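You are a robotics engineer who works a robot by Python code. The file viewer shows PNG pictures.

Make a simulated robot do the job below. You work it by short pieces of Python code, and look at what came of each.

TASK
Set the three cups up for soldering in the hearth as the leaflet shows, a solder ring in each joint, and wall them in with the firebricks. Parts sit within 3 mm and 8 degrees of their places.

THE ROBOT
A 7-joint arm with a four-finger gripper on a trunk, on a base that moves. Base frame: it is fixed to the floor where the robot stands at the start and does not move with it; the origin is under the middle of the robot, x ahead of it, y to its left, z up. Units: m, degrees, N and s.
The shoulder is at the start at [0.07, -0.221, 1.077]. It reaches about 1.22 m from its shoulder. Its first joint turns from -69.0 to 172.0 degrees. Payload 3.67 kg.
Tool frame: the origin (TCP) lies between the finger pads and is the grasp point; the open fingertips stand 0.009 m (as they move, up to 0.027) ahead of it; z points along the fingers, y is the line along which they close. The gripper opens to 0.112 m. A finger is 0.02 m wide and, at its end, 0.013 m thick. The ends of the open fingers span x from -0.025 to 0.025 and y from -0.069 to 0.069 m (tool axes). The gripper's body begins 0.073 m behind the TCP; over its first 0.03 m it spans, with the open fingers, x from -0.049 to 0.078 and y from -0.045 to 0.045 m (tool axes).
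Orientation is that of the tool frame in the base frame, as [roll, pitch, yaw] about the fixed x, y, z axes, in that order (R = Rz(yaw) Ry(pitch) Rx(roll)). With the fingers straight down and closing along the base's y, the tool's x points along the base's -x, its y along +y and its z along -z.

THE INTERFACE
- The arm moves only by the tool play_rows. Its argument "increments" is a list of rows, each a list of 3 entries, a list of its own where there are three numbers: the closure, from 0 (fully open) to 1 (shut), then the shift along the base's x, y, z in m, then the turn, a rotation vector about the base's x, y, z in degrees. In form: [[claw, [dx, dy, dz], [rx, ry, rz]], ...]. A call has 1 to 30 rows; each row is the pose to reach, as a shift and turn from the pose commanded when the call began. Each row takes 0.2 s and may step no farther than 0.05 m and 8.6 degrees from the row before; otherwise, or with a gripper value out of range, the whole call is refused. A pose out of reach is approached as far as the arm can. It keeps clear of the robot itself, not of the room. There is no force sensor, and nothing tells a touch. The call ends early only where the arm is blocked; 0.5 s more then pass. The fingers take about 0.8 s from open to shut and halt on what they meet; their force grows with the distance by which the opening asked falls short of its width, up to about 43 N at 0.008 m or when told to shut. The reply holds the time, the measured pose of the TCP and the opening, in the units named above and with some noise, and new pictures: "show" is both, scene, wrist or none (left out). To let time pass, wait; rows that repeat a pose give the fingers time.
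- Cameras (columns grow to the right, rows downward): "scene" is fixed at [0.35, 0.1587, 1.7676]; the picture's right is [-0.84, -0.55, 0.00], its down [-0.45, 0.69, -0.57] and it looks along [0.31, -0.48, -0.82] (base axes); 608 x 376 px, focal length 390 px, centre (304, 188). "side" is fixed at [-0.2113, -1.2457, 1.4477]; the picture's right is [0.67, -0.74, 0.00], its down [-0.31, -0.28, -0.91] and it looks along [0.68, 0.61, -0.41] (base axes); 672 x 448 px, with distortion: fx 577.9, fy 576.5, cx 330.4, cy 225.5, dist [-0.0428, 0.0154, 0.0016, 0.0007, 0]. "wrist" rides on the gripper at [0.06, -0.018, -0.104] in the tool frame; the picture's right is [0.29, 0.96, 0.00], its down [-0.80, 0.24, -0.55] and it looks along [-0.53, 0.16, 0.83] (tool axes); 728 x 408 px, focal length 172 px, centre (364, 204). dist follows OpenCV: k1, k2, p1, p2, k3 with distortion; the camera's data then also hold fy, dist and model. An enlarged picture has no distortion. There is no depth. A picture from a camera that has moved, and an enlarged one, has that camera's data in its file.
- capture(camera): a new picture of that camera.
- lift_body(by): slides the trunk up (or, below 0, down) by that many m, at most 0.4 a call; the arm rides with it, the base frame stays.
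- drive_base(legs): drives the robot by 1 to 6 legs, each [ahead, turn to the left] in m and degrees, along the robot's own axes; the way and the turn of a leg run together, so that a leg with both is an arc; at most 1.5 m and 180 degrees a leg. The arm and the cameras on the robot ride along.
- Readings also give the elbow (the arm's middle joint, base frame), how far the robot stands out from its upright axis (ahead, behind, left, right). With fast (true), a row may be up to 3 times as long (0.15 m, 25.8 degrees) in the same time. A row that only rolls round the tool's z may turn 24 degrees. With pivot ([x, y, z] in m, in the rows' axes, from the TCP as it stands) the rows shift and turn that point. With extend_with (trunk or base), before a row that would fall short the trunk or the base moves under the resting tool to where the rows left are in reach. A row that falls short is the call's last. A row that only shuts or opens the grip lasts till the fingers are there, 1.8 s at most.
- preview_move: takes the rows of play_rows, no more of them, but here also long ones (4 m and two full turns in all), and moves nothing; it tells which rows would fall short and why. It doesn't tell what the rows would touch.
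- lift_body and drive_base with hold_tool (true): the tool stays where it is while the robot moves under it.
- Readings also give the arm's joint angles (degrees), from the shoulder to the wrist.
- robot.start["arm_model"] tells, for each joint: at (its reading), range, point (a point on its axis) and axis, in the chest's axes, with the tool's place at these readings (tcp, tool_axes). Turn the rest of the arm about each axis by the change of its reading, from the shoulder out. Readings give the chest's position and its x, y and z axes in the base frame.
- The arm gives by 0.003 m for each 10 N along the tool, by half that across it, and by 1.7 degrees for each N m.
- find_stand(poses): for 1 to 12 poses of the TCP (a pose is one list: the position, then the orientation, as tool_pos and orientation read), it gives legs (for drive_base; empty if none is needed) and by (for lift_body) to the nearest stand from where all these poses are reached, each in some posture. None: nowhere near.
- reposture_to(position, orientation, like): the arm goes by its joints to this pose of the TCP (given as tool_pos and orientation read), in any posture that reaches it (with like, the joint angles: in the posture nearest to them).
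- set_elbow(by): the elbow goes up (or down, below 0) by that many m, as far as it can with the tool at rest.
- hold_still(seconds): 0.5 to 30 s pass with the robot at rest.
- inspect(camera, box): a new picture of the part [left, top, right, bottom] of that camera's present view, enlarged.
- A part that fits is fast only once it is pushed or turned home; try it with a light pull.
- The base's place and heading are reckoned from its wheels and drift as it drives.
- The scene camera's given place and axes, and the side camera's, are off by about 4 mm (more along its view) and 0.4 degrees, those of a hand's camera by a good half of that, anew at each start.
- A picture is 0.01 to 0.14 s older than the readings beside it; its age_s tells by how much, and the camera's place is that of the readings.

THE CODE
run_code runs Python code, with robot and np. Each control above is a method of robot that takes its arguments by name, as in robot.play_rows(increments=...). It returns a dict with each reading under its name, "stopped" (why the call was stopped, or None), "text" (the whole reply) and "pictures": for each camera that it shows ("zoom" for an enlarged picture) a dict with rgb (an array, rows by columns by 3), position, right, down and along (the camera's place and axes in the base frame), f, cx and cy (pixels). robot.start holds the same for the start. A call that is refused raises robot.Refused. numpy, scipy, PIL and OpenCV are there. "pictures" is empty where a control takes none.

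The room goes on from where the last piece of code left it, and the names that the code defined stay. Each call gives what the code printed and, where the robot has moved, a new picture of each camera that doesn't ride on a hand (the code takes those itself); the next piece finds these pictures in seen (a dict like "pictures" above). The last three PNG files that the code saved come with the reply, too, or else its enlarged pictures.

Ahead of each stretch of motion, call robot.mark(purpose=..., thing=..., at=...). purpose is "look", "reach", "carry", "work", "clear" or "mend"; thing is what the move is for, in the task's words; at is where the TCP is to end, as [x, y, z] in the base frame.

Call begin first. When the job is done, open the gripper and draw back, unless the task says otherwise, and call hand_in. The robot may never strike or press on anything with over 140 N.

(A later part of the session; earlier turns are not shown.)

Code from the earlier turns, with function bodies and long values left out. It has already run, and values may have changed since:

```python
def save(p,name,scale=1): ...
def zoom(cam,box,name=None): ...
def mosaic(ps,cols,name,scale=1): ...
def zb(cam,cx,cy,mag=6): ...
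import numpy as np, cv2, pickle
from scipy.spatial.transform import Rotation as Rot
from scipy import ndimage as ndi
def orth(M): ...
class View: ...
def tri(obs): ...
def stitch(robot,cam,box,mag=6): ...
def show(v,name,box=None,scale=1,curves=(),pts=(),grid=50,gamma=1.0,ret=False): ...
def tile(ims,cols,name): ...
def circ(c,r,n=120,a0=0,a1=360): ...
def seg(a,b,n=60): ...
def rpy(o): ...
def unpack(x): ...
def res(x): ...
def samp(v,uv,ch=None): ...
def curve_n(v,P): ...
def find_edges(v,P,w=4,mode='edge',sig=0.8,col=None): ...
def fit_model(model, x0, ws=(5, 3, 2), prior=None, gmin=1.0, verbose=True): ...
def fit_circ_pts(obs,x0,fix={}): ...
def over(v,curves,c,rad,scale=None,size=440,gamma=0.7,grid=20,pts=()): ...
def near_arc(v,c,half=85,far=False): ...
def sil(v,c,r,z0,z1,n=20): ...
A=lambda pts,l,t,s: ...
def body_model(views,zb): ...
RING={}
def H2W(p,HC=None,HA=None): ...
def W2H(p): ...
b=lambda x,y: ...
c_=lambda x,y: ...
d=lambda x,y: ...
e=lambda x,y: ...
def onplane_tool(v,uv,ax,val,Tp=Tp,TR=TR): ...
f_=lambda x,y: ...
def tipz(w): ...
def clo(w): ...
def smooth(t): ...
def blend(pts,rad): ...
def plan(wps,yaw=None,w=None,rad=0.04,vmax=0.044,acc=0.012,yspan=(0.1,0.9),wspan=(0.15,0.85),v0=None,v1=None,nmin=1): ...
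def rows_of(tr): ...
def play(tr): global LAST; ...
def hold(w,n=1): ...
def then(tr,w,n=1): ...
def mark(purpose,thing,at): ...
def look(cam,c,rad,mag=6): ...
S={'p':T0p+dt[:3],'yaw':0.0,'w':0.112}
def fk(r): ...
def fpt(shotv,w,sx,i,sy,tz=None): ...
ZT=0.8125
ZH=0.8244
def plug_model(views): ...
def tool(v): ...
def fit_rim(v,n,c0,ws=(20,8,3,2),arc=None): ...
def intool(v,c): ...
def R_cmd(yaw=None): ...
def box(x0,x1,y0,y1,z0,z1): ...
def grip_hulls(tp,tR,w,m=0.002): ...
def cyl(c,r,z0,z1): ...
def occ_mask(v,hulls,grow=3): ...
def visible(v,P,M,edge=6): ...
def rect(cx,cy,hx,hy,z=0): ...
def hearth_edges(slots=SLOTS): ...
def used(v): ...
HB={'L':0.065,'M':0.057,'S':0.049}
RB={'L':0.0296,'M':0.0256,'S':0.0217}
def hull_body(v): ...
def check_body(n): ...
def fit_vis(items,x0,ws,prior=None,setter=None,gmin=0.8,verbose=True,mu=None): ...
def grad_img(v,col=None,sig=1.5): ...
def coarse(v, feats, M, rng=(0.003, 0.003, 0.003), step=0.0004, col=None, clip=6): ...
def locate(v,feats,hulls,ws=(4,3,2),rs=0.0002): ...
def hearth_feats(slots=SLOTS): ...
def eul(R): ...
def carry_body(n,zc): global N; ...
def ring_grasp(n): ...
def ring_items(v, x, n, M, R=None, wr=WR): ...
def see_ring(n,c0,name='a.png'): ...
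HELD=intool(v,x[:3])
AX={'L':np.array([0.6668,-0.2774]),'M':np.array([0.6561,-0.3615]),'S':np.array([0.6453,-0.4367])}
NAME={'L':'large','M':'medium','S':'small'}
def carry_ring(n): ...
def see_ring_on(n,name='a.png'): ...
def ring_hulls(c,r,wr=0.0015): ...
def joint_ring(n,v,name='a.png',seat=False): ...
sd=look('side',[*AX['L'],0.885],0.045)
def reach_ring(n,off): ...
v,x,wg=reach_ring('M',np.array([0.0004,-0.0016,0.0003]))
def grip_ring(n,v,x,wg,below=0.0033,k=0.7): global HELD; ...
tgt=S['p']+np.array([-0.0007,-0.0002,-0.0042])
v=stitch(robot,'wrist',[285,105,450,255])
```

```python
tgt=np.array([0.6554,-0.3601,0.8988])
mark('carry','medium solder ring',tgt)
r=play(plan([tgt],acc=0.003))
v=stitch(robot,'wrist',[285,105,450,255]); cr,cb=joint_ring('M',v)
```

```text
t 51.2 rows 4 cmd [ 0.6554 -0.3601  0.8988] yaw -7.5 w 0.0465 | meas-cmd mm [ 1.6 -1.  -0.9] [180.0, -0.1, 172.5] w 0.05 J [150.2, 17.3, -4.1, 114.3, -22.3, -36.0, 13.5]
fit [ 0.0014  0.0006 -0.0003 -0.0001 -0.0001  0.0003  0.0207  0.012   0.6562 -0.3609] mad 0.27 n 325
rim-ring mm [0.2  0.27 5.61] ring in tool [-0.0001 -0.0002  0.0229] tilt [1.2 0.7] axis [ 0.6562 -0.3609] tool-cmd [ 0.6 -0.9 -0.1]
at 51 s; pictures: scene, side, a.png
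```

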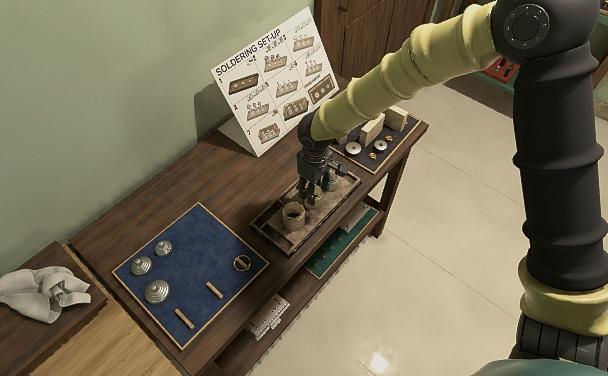

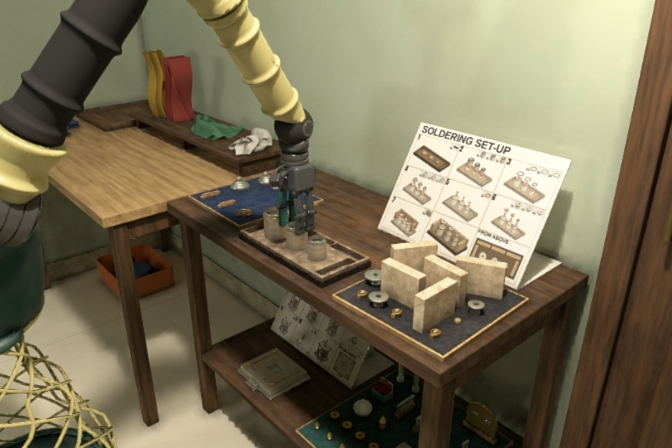

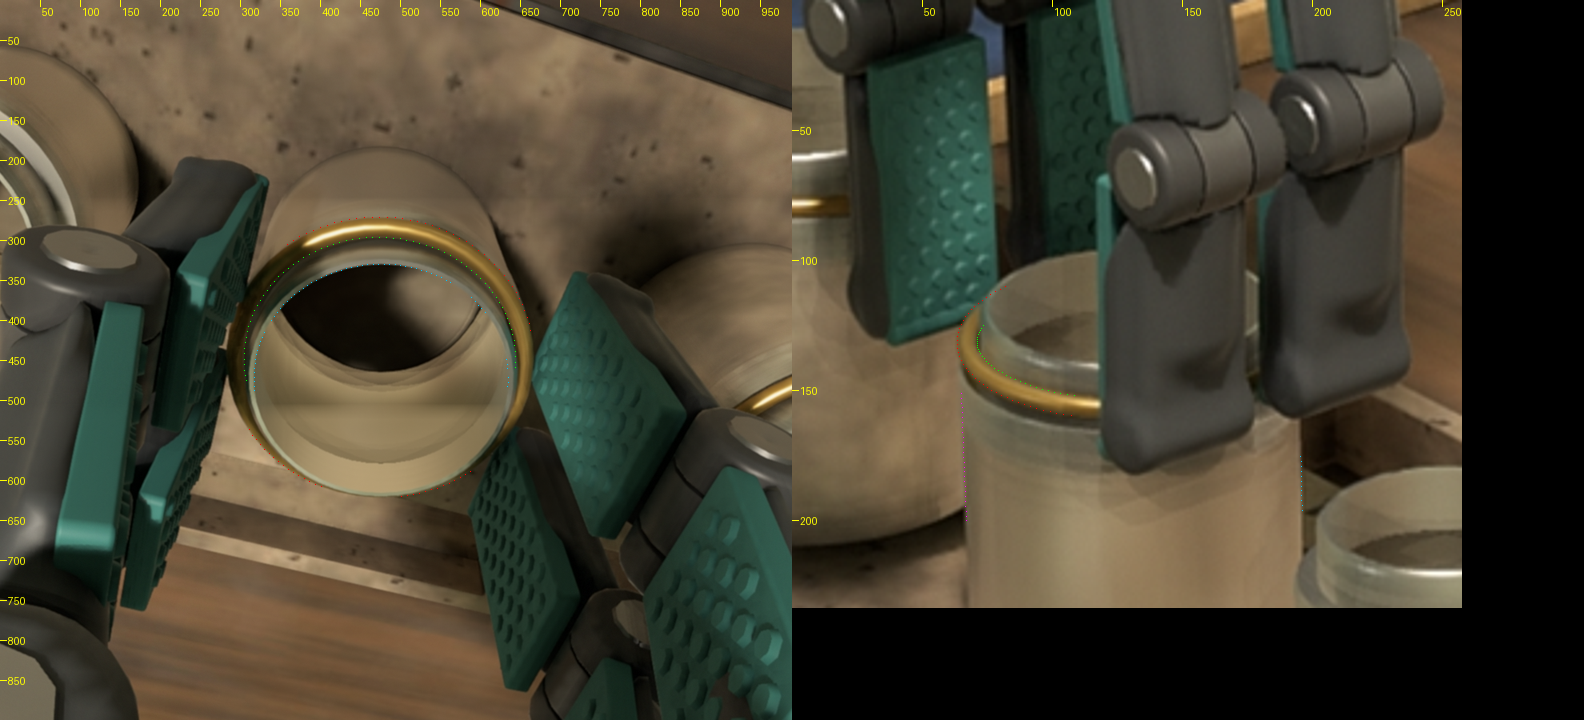

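```python
mark('clear','medium solder ring',S['p']+[0,0,0.03])
play(hold(0.058,1))
def reach_ring(n,off):
    g,wg=ring_grasp(n); p0=S['p'].copy()
    mark('reach',NAME[n]+' solder ring',g)
    r=play(plan([np.r_[p0[:2],0.95],np.r_[g[:2]-off[:2],0.925],g-off],w=wg+0.011,rad=[0.03,0.05],v1=0.006))
    v,x,cv=see_ring(n,RING[n][:3]); print('tool-cmd',tool(v)[0]-(x[:3]-RING[n][:3])-S['p'])
    show(v,'a.png',curves=cv,scale=0.8); return v,x,wg
v,x,wg=reach_ring('S',np.array([0.0002,-0.0013,0.0006]))
```

```text
t 52.0 rows 1 cmd [ 0.6554 -0.3601  0.8988] yaw -7.5 w 0.0580 | meas-cmd mm [ 1.6 -1.4 -0.9] [180.0, -0.1, 172.5] w 0.0576 J [150.1, 17.4, -4.2, 114.3, -22.3, -36.0, 13.5]
t 55.1 rows 14 cmd [ 0.7108 -0.1024  0.8449] yaw -7.5 w 0.0530 | meas-cmd mm [-0.4 -1.4  0.3] [-179.9, 0.2, 172.4] w 0.0547 J [139.6, -1.9, 12.0, 107.4, -11.9, -33.0, 28.1]
fit [ 0.7107 -0.1024  0.822  -0.0028 -0.0067] mad 0.23 n 278
ring in tool [-0.0005  0.0002  0.0234] tilt [-0.2 -0.4] tips below centre 0.0018
tool-cmd [-0.0004 -0.0013  0.0013]
at 55 s; pictures: scene, side, a.png
```

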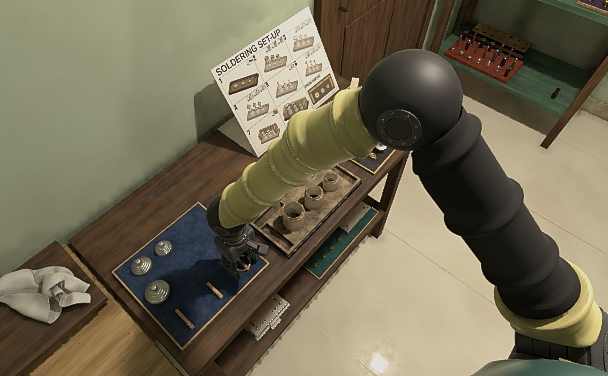

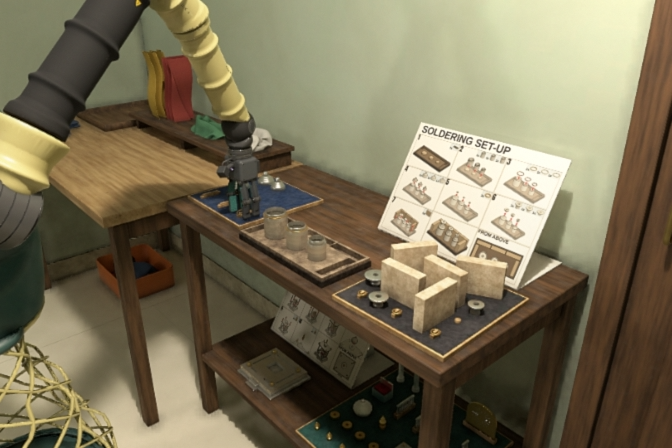

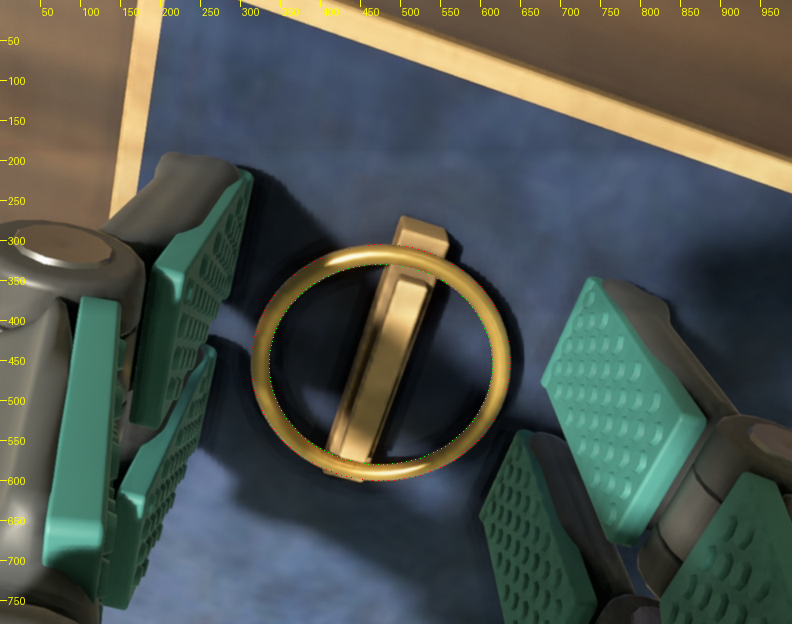

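```python
_plan=plan
def plan(wps,**k):
    tr=_plan(wps,**k); w0=S['w']; w1=tr[-1][2]
    if abs(w1-w0)<1e-9: return tr
    out=[]; cur=w0
    for q,y,x in tr:
        if abs(x-w1)<0.004 and (abs(x-cur)>=0.002 or abs(x-w1)<1e-9): cur=w1
        elif abs(x-cur)>=0.004 and abs(x-w1)>=0.004: cur=x
        out.append((q,y,cur))
    return out
grip_ring('S',v,x,wg,below=0.003)
OFFH=np.array([0.0004,-0.0009,0.0])
def carry_ring(n):
    tgt=np.array([*AX[n],ZH+HB[n]+0.0045])-R_cmd()@HELD-OFFH
    mark('carry',NAME[n]+' solder ring',tgt-[0,0,0.010])
    zt=max(tgt[2]+0.045,0.889+0.026+0.03)
    play(plan([np.r_[S['p'][:2],zt-0.005],np.r_[tgt[:2],zt],tgt],rad=[0.06,0.03],v1=0.004,v0=0.009))
carry_ring('S')
v=stitch(robot,'wrist',[285,105,450,255]); cr,cb=joint_ring('S',v)
```

```text
corr mm [ 0.3  0.1 -0.1]
t 56.2 rows 2 cmd [ 0.7112 -0.1024  0.8448] yaw -7.5 w 0.0383 | meas-cmd mm [ 1.   0.2 -1.3] [-179.9, 0.1, 172.4] w 0.0421 J [139.5, -1.9, 12.1, 107.3, -11.9, -33.0, 28.1]
fit [ 0.7114 -0.1029  0.822   0.0047 -0.0003] mad 0.23 n 214
ring in tool [ 0.0006 -0.0001  0.0224] tilt [ 0.3 -0. ] tips below centre 0.0038
t 60.3 rows 18 cmd [ 0.6455 -0.4355  0.9003] yaw -7.5 w 0.0383 | meas-cmd mm [ 0.4 -2.9  1. ] [-179.9, 0.1, 172.4] w 0.0421 J [152.1, 22.9, -9.1, 112.7, -25.8, -37.6, 9.2]
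fit [ 0.0004  0.0005 -0.0005 -0.0002 -0.0001  0.0005  0.0109  0.0078  0.6455 -0.4359] mad 0.26 n 508
rim-ring mm [ 0.62  0.92 -4.46] ring in tool [ 0.0008 -0.0002  0.0219] tilt [0.6 0.4] axis [ 0.6455 -0.4359] tool-cmd [ 0.2 -1.2 -0.5]
at 60 s; pictures: scene, side, b.png, a.png
```

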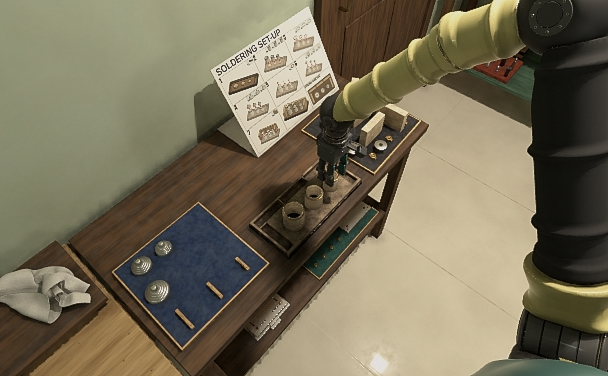

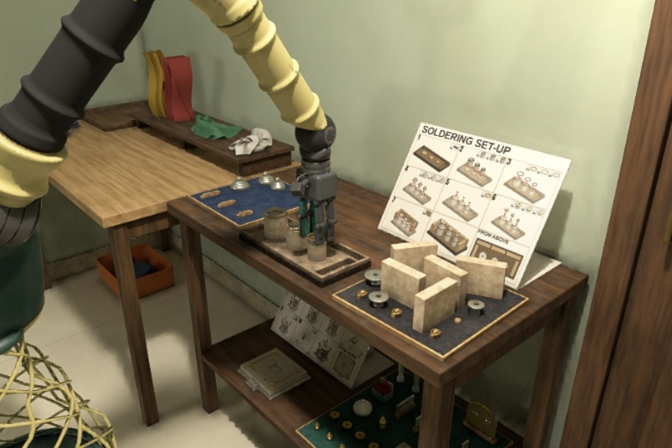

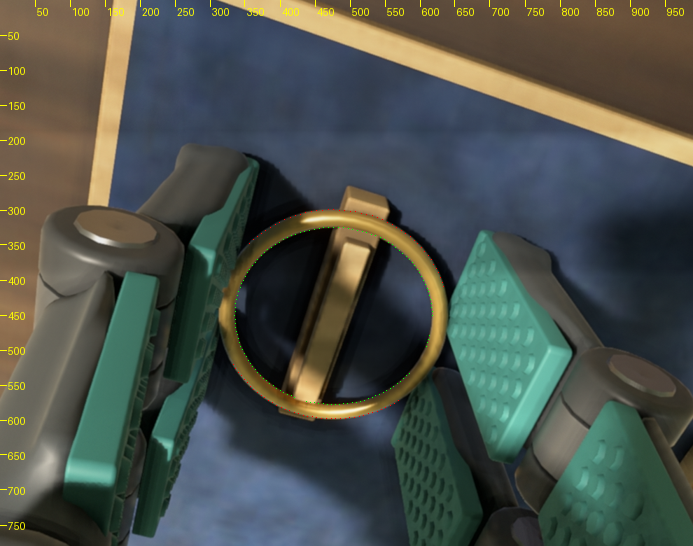

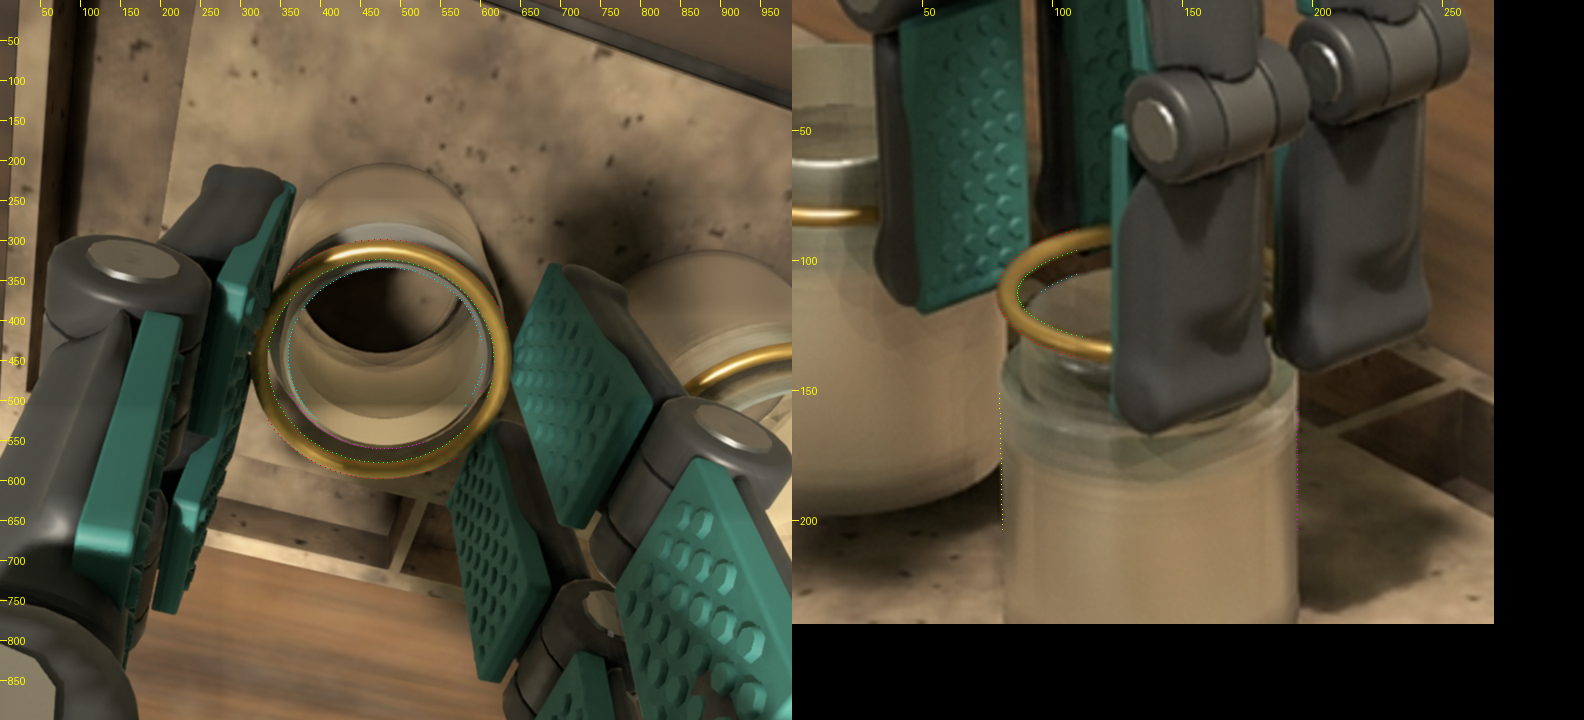

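```python
AX['S']=np.array([0.6454,-0.4361])
tgt=S['p']+np.array([0.0004,0.0007,-0.0094])
mark('carry','small solder ring',tgt)
r=play(plan([tgt],acc=0.003))
v=stitch(robot,'wrist',[285,105,450,255]); cr,cb=joint_ring('S',v)
```

```text
t 61.4 rows 4 cmd [ 0.6459 -0.4348  0.8909] yaw -7.5 w 0.0383 | meas-cmd mm [ 1.3 -1.4 -0.6] [-179.9, 0.1, 172.4] w 0.0421 J [151.1, 22.8, -9.0, 112.8, -25.8, -36.6, 9.4]
fit [ 0.0005 -0.0005 -0.001  -0.0001  0.      0.0002  0.0071  0.0059  0.6459 -0.4356] mad 0.26 n 348
rim-ring mm [-0.34 -0.73  5.08] ring in tool [ 0.0007 -0.0001  0.0222] tilt [0.4 0.3] axis [ 0.6459 -0.4356] tool-cmd [ 0.9 -0.  -0.4]
at 61 s; pictures: scene, side, a.png
```

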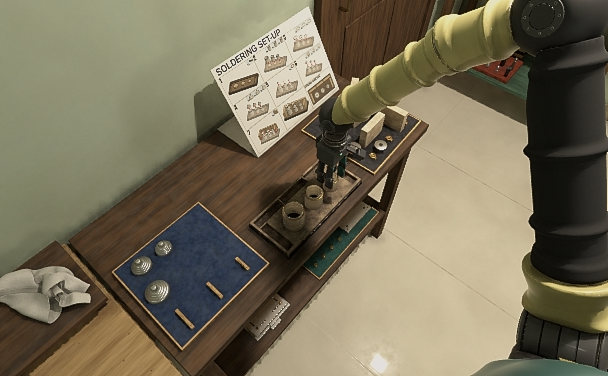

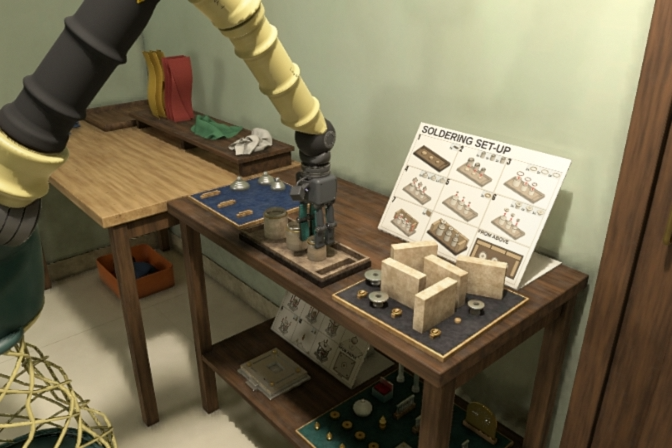

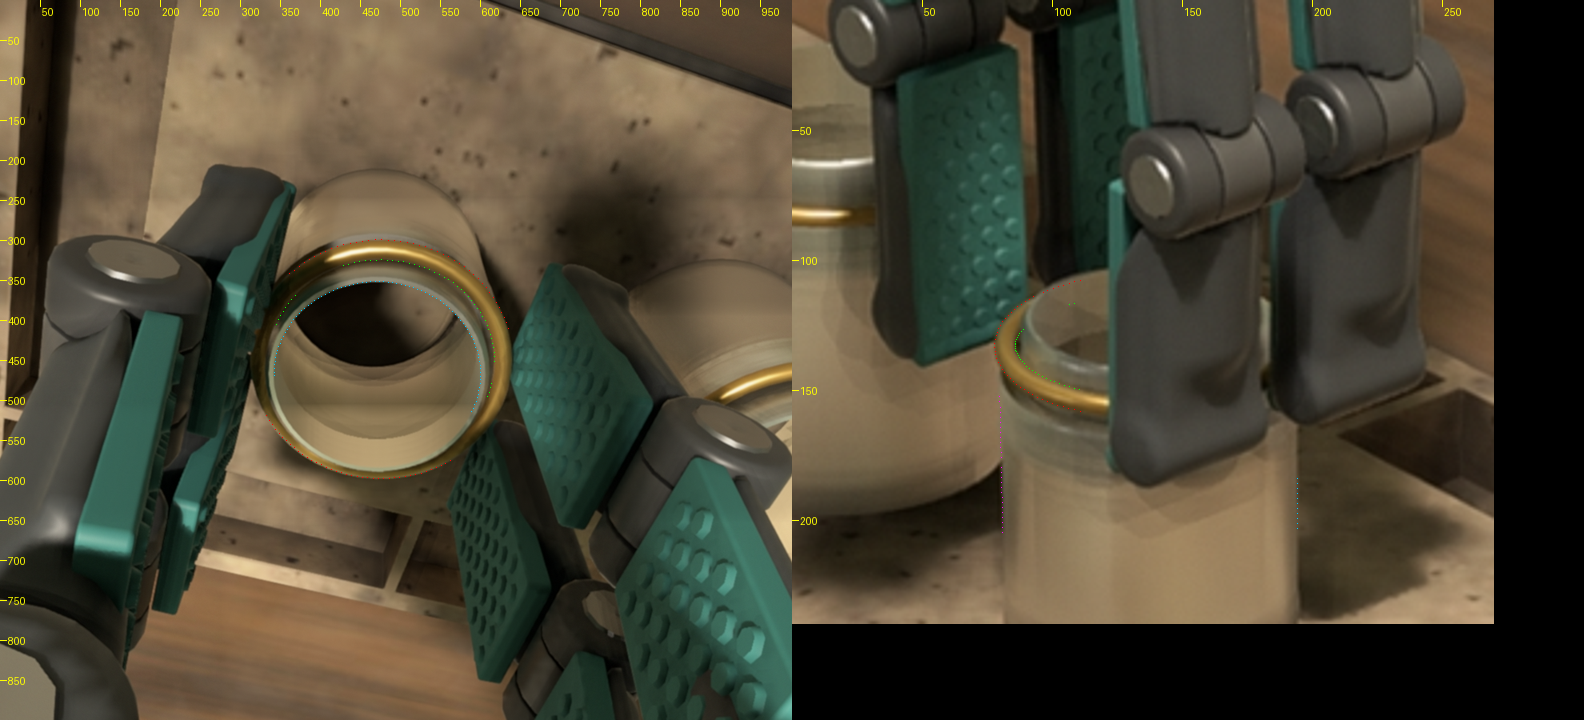

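```python
D0={'L':(0.8412,0.0715),'M':(0.925,0.0446),'S':(0.9135,-0.0237)}
sdD=look('side',[[*D0[n],0.83] for n in 'LMS'],0.04); scD=look('scene',[[*D0[n],0.83] for n in 'LMS'],0.045)
show(sdD,'a.png',scale=3.5,grid=20,gamma=0.7); show(scD,'b.png',scale=2.2,grid=20,gamma=0.7)
```

```text
at 61 s; pictures: a.png, b.png
```

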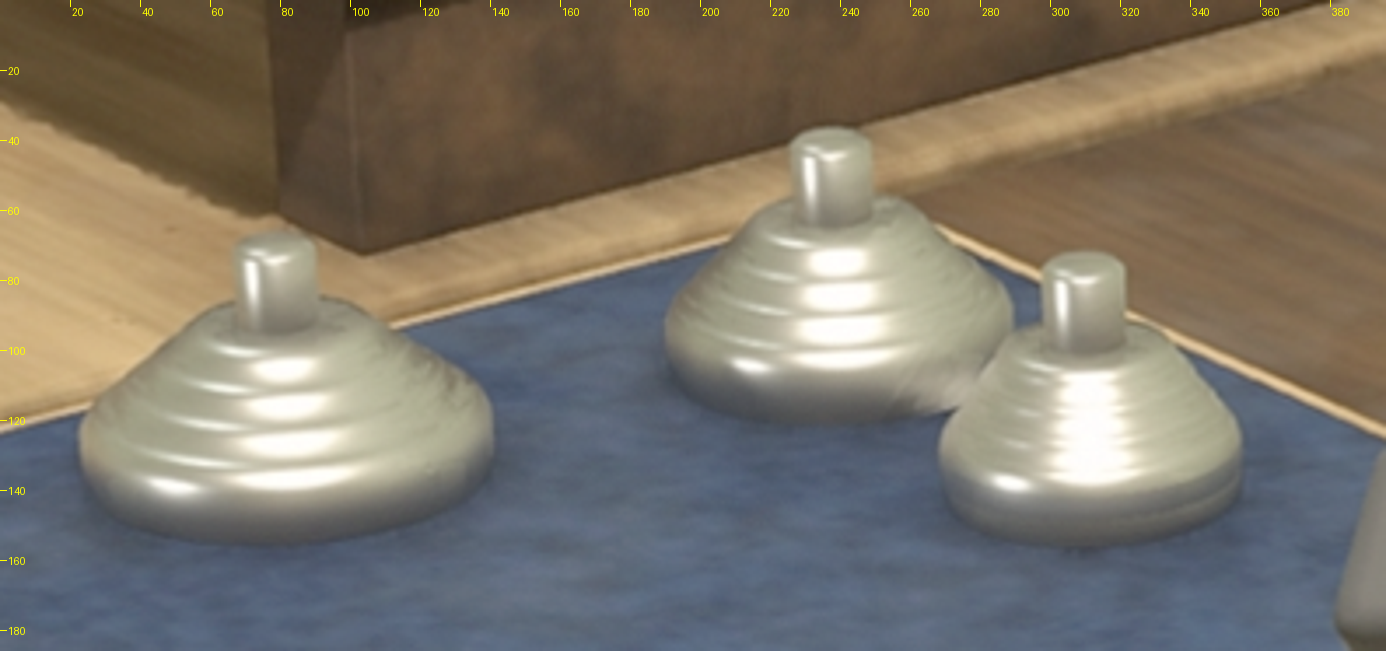

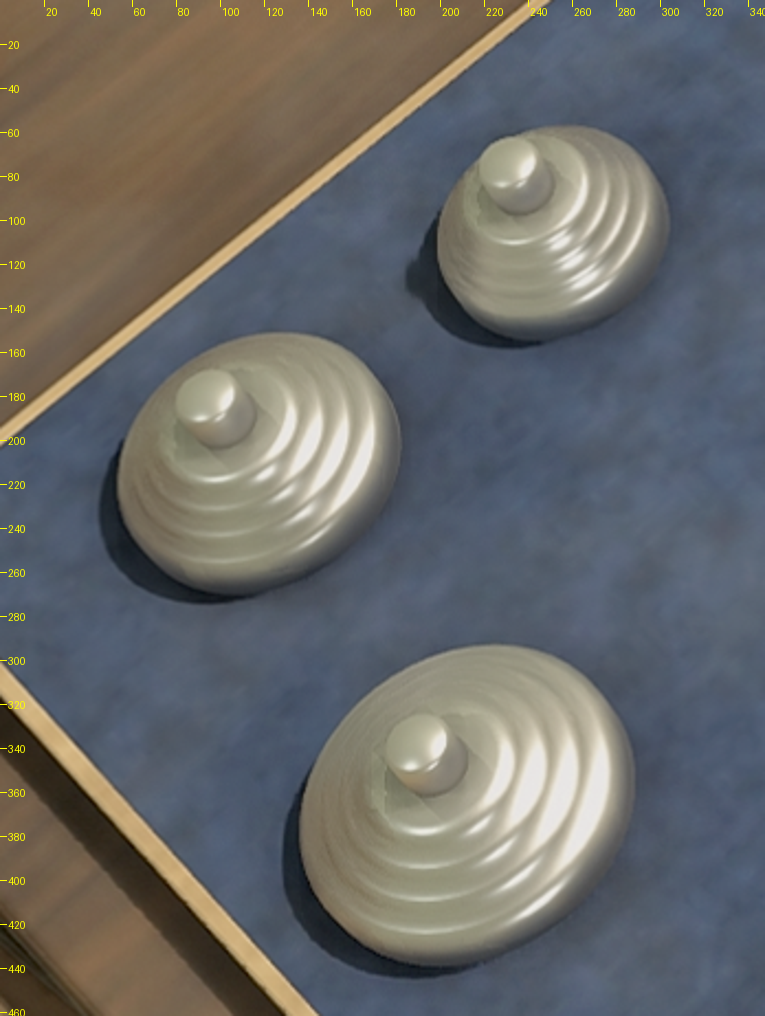

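```python
def rev_sil(v,c,prof,n=160,R=None):
    # outline (convex) of a turned shape; prof: list of (r,z) ; returns 3D points in order
    Rm=np.eye(3) if R is None else R
    a=np.linspace(0,2*np.pi,240,endpoint=False)
    P=np.concatenate([np.stack([r*np.cos(a),r*np.sin(a),0*a+z],-1) for r,z in prof])@Rm.T+np.array(c)
    uv=v.proj(P); t=-np.linspace(0,2*np.pi,n); D=np.stack([np.cos(t),np.sin(t)],-1)
    return P[(uv@D.T).argmax(0)],D
def radial_edge(v,c_uv,angs,r0,r1,col=(0.6,0.3,-0.9)):
    out=[]
    for a in angs:
        dd=np.array([np.cos(a),np.sin(a)]); s=np.arange(r0,r1,0.25); I=samp(v,c_uv+s[:,None]*dd)@np.array(col)
        g=ndi.gaussian_filter1d(I,3,order=1); out.append(c_uv+s[g.argmin()]*dd)
    return np.array(out)
sdp=lambda x,y:np.array([x,y])/3.5; scp=lambda x,y:np.array([x,y])/2.2
for n,a,b in (('L',sdp(275,247),scp(418,741)),('M',sdp(831,143),scp(207,395)),('S',sdp(1083,267),scp(510,163))):
    Pp,rs=tri([(sdD,a),(scD,b)]); print(n,Pp,Pp[2]-ZT,rs); D0[n]=Pp[:2]
ims=[]
for n in 'LMS':
    c=np.array([*D0[n],ZT]); r=RB[n]
    cv=[circ(c,r-0.001),circ(c+[0,0,0.005],r+0.0003),circ(c+[0,0,0.024],0.012),circ(c+[0,0,0.024],0.0055,40),circ(c+[0,0,0.036],0.0055,40)]
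    ims.append(over(sdD,cv,c+[0,0,0.015],0.035,size=480))
for n in 'LMS':
    c=np.array([*D0[n],ZT]); r=RB[n]
    cv=[circ(c,r-0.001),circ(c+[0,0,0.005],r+0.0003),circ(c+[0,0,0.024],0.012),circ(c+[0,0,0.024],0.0055,40),circ(c+[0,0,0.036],0.0055,40)]
    ims.append(over(scD,cv,c+[0,0,0.01],0.038,size=480))
tile(ims,3,'a.png')
```

```text
L [0.8415 0.0714 0.8482] 0.03565919871296619 [array([ 0.3, -0.2]), array([0.2, 0.4])]
M [0.9256 0.0445 0.8482] 0.03565122949322985 [array([ 0.1, -0.1]), array([0.1, 0.2])]
S [ 0.913  -0.023   0.8481] 0.035567544642826965 [array([-0.1,  0.1]), array([-0.1, -0.1])]
at 61 s; pictures: a.png
```

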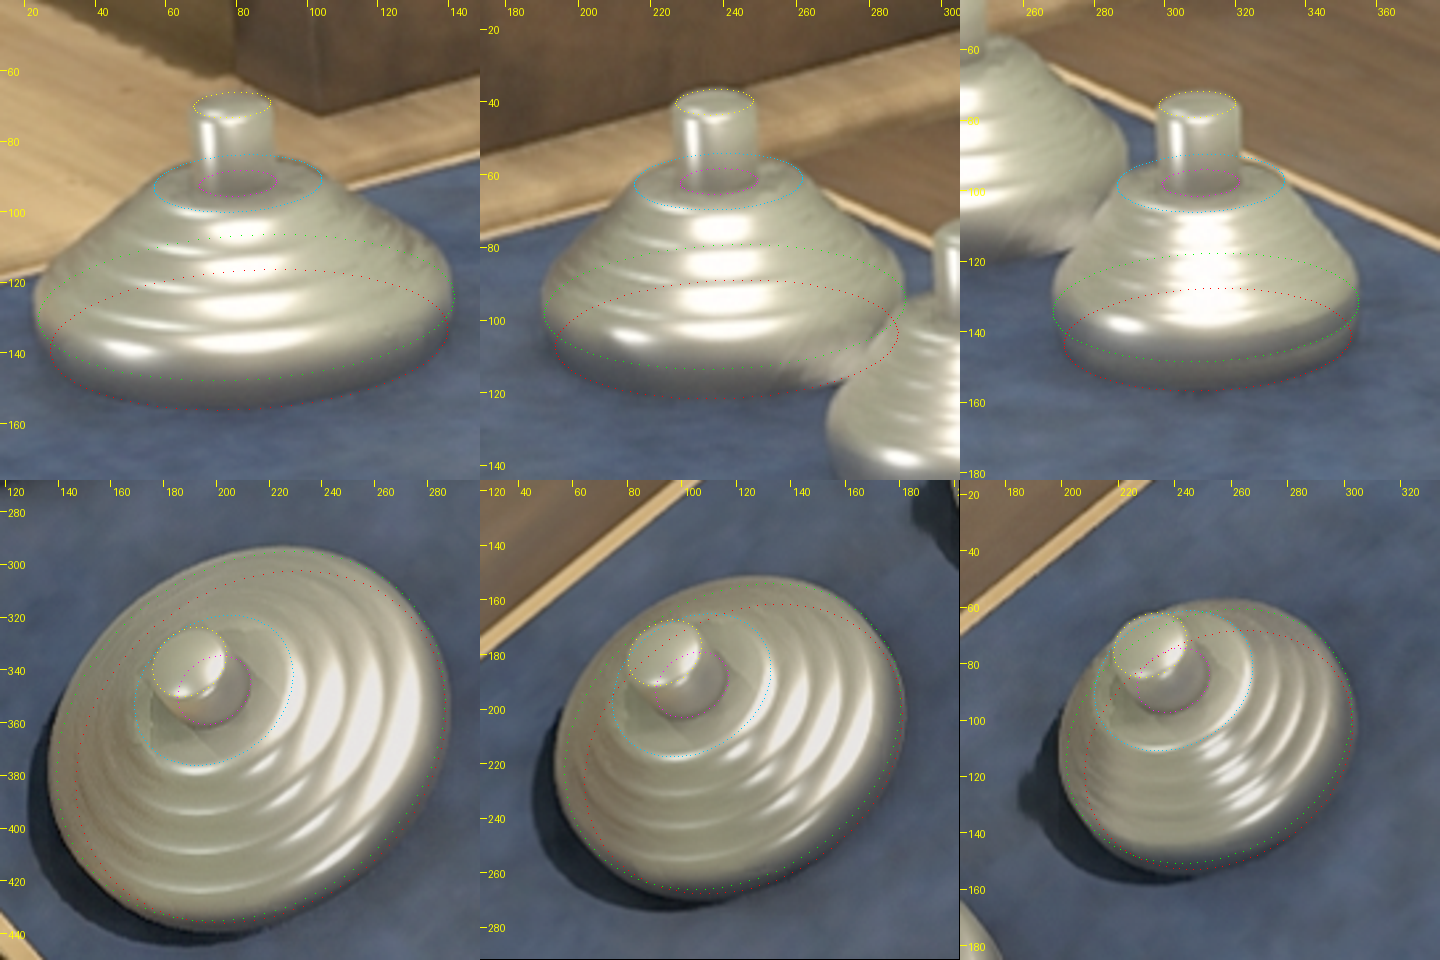

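```python
s0=View('scene',robot.start['pictures']['scene'])
print('shelf corners',s0.onz(np.array([[107.,298],[54,241]]),0.87),s0.onz(np.array([[107.,298],[54,241]]),0.90),'table back edge',s0.onz(np.array([[67.,243],[220,125]]),0.802))
mark('clear','small solder ring',S['p']+[0,0,0.03])
play(hold(0.050,1))
RD={n:RB[n]+0.0005 for n in 'LMS'}
def dome_prof(n): r=RD[n]; return [(r-0.0012,0),(r-0.0004,0.002),(r-0.0001,0.004),(r,0.006),(r-0.0006,0.008),(r-0.002,0.010)]
def dome_grasp(n):
    w=2*np.sqrt(RD[n]**2-0.005**2)-0.0008
    return np.array([*D0[n],ZT+0.0022+tipz(w)]),w
def reach_dome(n,off,z0,z1):
    g,wg=dome_grasp(n); p0=S['p'].copy()
    mark('reach',NAME[n]+' cup dome',g)
    play(plan([np.r_[p0[:2],z0],np.r_[g[:2]-off[:2],z1],g-off+[0,0,0.001]],w=wg+0.011,rad=[0.03,0.045],v1=0.005))
    return wg
wg=reach_dome('L',np.array([0.0004,-0.0015,0.0005]),0.955,0.925)
v=stitch(robot,'wrist',[285,105,450,235]); tp,tR=tool(v)
c=np.array([*D0['L'],ZT])
show(v,'a.png',scale=1.2,curves=[circ(c+[0,0,0.006],RD['L']),circ(c+[0,0,0.036],0.0055),circ(c+[0,0,0.024],0.006)])
sd=look('side',c+[0,0,0.02],0.055); show(sd,'b.png',scale=3)
```

```text
shelf corners [[0.9017 0.1519 0.87  ]
 [1.1312 0.1258 0.87  ]] [[0.8831 0.1521 0.9   ]
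 [1.105  0.1269 0.9   ]] table back edge [[ 1.1558  0.1077  0.802 ]
 [ 1.0945 -0.4619  0.802 ]]
t 62.0 rows 1 cmd [ 0.6459 -0.4348  0.8909] yaw -7.5 w 0.0500 | meas-cmd mm [ 0.9 -1.2 -0.5] [-179.9, 0.1, 172.4] w 0.05 J [151.0, 22.8, -9.0, 112.7, -25.8, -36.7, 9.3]
t 66.7 rows 22 cmd [0.8411 0.0729 0.84  ] yaw -7.5 w 0.0696 | meas-cmd mm [ 1.9 -1.6 -0.7] [179.9, -0.1, 172.4] w 0.0693 J [126.9, -13.2, 17.1, 77.6, -7.8, -48.6, 33.6]
at 67 s; pictures: scene, side, a.png, b.png
```

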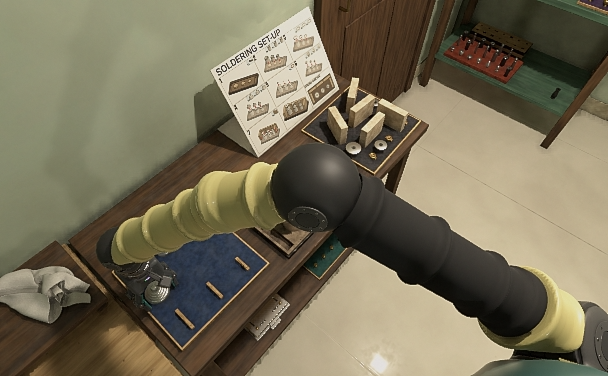

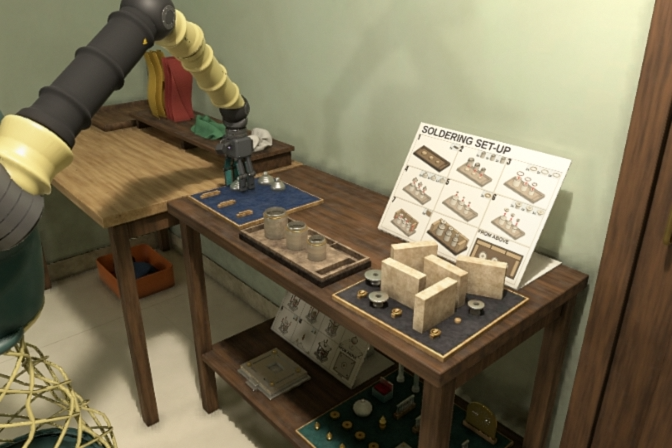

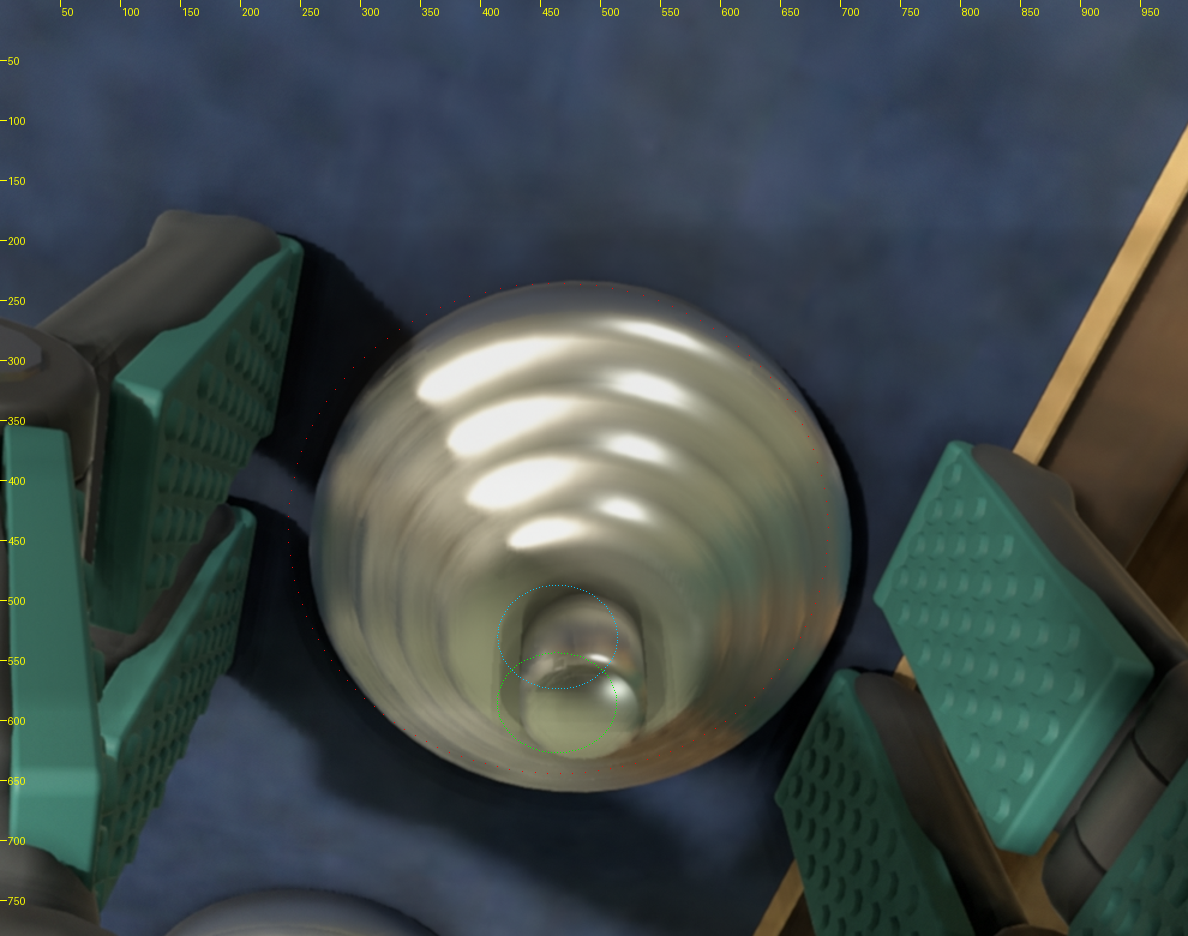

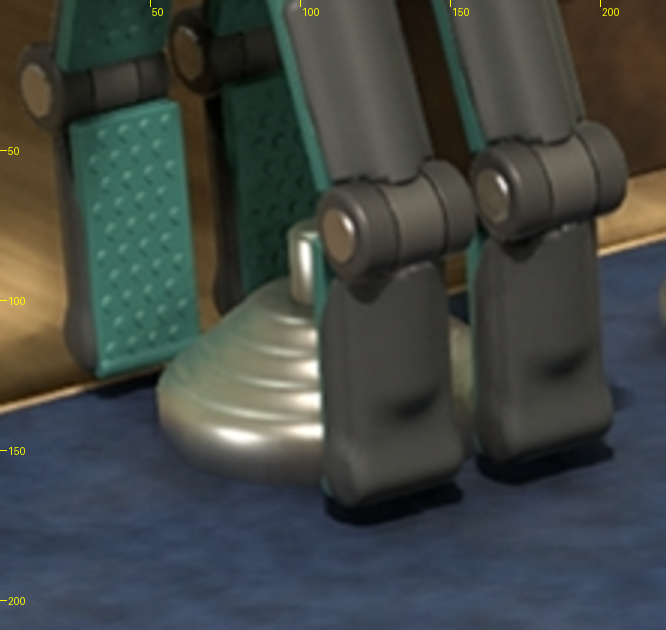

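```python
def rev_out(v,c,prof,n=140,a0=0,a1=360,tilt=None):
    a=np.radians(np.linspace(a0,a1,n)); Rm=np.eye(3) if tilt is None else Rot.from_rotvec([tilt[0],tilt[1],0]).as_matrix()
    pr=np.array(prof); t=np.linspace(0,len(pr)-1,4*(len(pr)-1)+1); pr=np.stack([np.interp(t,np.arange(len(pr)),pr[:,k]) for k in (0,1)],1)
    P=np.stack([np.stack([r*np.cos(a),r*np.sin(a),0*a+z],-1) for r,z in pr])@Rm.T+np.array(c[:3])
    _,nn=curve_n(v,P[len(pr)//2]); sc=(v.proj(P)*(-nn)).sum(-1)
    w=np.exp((sc-sc.max(0))/0.3); w/=w.sum(0)
    return (P*w[...,None]).sum(0)
def dome_prof(n,dr=0): r=RD[n]+dr; return [(r-0.0012,0),(r-0.0004,0.002),(r-0.0001,0.004),(r,0.006),(r-0.0006,0.008),(r-0.002,0.010)]
PIN=[(0.0059,0.030),(0.0059,0.0345),(0.0056,0.0354),(0.005,0.0359)]
def dome_items(v,x,n,M,dr=0,tilt=None):
    return [(v,rev_out(v,x,dome_prof(n,dr),tilt=tilt),'edge',M,None,1.2),(v,rev_out(v,x,PIN,40,*near_arc(v,x,85,True),tilt=tilt),'edge',M,None,1.2)]
def see_dome(n,c0,v=None,freez=False):
    if v is None: v=stitch(robot,'wrist',[285,105,450,235])
    tp,tR=tool(v); M=occ_mask(v,grip_hulls(tp,tR,LAST['gripper_width'],0.001),4)
    d=coarse(v,[(q[1],q[2]) for q in dome_items(v,c0,n,M)[:1]],M,rng=(0.004,0.004,0.003),clip=4)
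    x=fit_vis(lambda x:dome_items(v,x[:3],n,M,x[3],x[4:6]),np.r_[c0+d,0,0,0],(6,4,2),prior=[1,1,1,1e-6,.003,.003])
    print('dome base in tool',intool(v,x[:3]),'tilt',np.degrees(x[4:6]).round(1),'tips above base %.4f'%(intool(v,x[:3])[2]-tipz(LAST['gripper_width'])),'tool-cmd',((tp-(x[:3]-c0)-S['p'])*1000).round(1))
    return v,x,used(v)
v,x,cv=see_dome('L',c,v)
show(v,'a.png',scale=1.2,curves=cv)
tp,tR=tool(v); tp=tp-(x[:3]-c); w=LAST['gripper_width']
fp=[tp+tR@np.array([sx*a,sy*(w/2+0.0007),tipz(w)-0.0011]) for sx in(1,-1) for a in (0.0246,0.0054) for sy in (1,-1)]
show(sd,'b.png',scale=4,pts=fp)
```

```text
fit [ 0.842   0.074   0.8136  0.      0.0015 -0.0135] mad 0.45 n 171
dome base in tool [-0.0003  0.0011  0.0268] tilt [ 0.1 -0.8] tips above base 0.0037 tool-cmd [-0.1 -2.6 -0.6]
at 67 s; pictures: a.png, b.png
```

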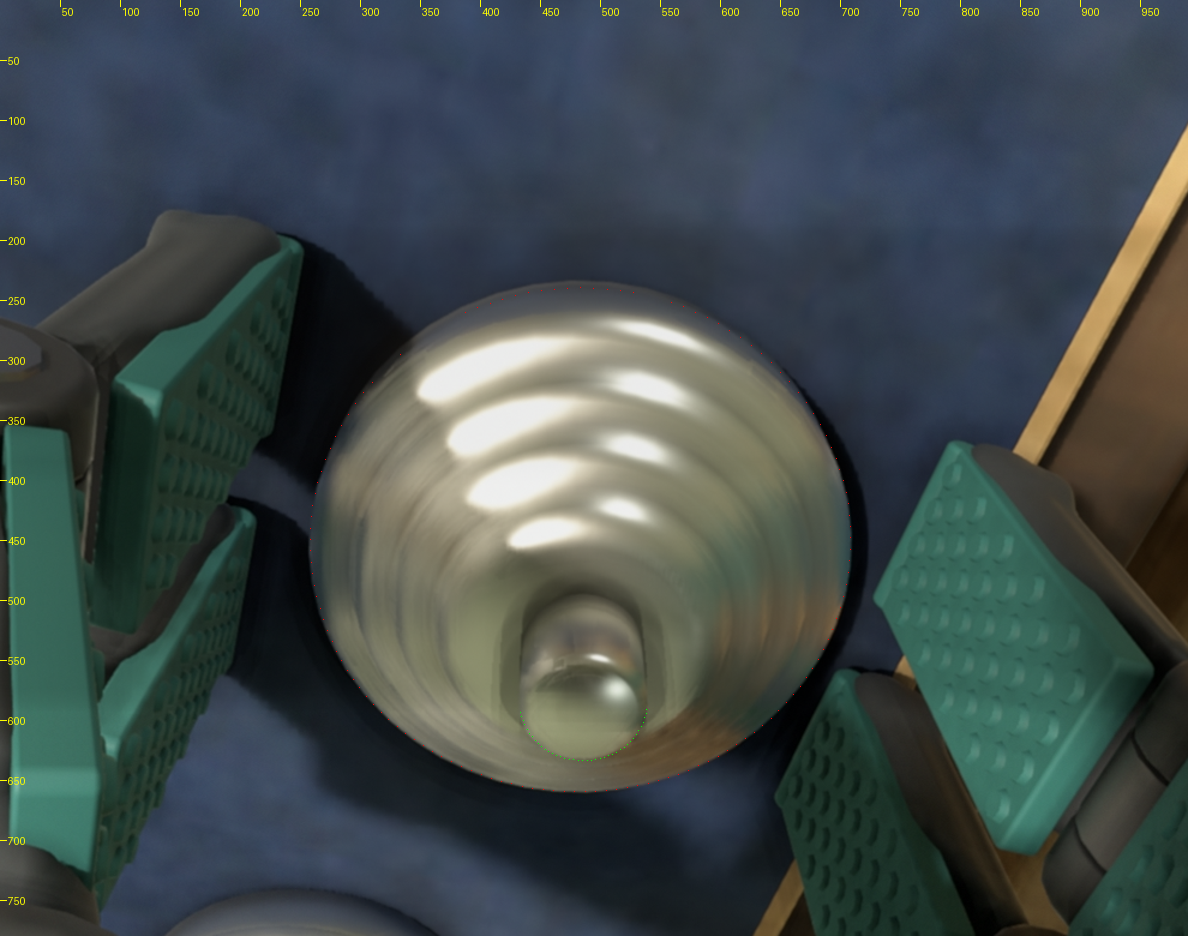

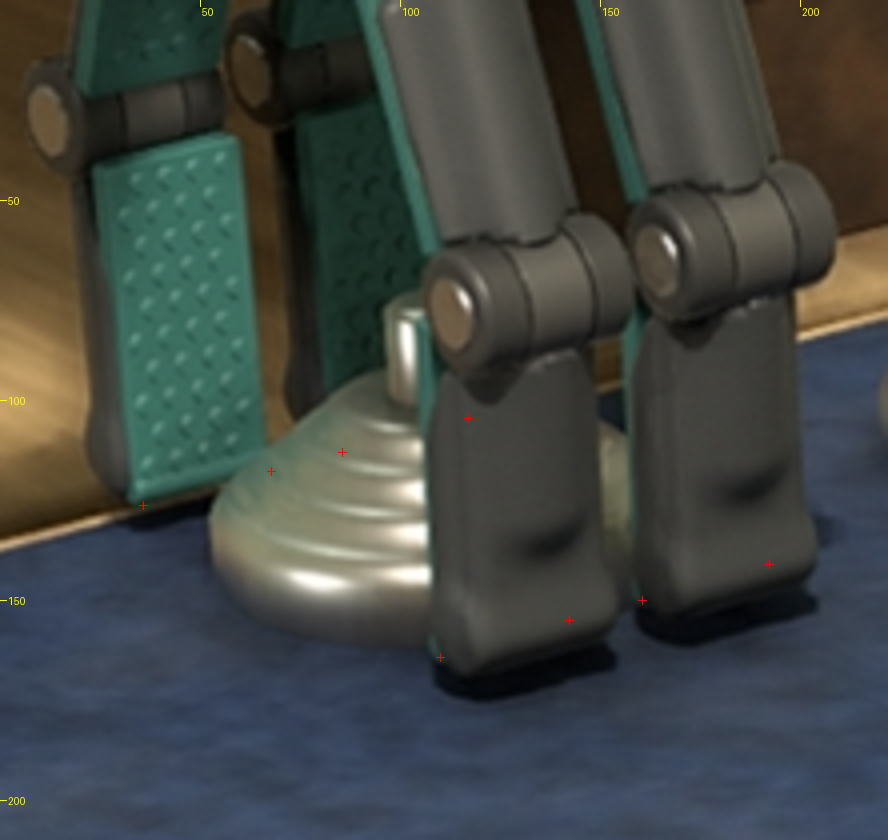

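```python
RD={n:RB[n]+0.0008 for n in 'LMS'}
def dome_prof(n,dr=0): r=RD[n]+dr; return [(r-0.0008,0),(r-0.0003,0.002),(r-0.0001,0.004),(r,0.006),(r-0.0004,0.008),(r-0.002,0.010)]
PIN=[(0.0058,0.030),(0.0058,0.0345),(0.0055,0.0353),(0.005,0.0357)]
v,x,cv=see_dome('L',c,v)
tgt=S['p']+np.array([0.0001,0.0008,-0.0009])
mark('reach','large cup dome',tgt)
play([(tgt,S['yaw'],0.064),(tgt,S['yaw'],0.055)])
v,x,cv=see_dome('L',x[:3]); HELD=intool(v,x[:3])
sd=look('side',c+[0,0,0.02],0.055)
tp,tR=tool(v); tp=tp-(x[:3]-c); w=LAST['gripper_width']
fp=[tp+tR@np.array([sx*a,sy*(w/2+0.0007),tipz(w)-0.0011]) for sx in(1,-1) for a in (0.0246,0.0054) for sy in (1,-1)]
tile([show(v,None,curves=cv,ret=True,scale=0.9),show(sd,None,pts=fp,ret=True,scale=3.3)],2,'a.png')
```

```text
fit [ 0.8426  0.0741  0.8123 -0.      0.0004 -0.0022] mad 0.41 n 160
dome base in tool [-0.0008  0.0013  0.0281] tilt [ 0.  -0.1] tips above base 0.0050 tool-cmd [-0.6 -2.7  0.6]
t 67.5 rows 2 cmd [0.8412 0.0737 0.8391] yaw -7.5 w 0.0550 | meas-cmd mm [ 1.9 -1.4 -0.1] [179.9, -0.1, 172.4] w 0.0579 J [126.8, -13.3, 17.1, 77.4, -7.8, -48.6, 33.6]
fit [ 0.8412  0.0735  0.8122  0.     -0.0015 -0.0039] mad 0.36 n 107
dome base in tool [-0.0001 -0.0001  0.0264] tilt [-0.1 -0.2] tips above base 0.0016 tool-cmd [ 1.3  0.5 -0.4]
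at 68 s; pictures: scene, side, a.png
```

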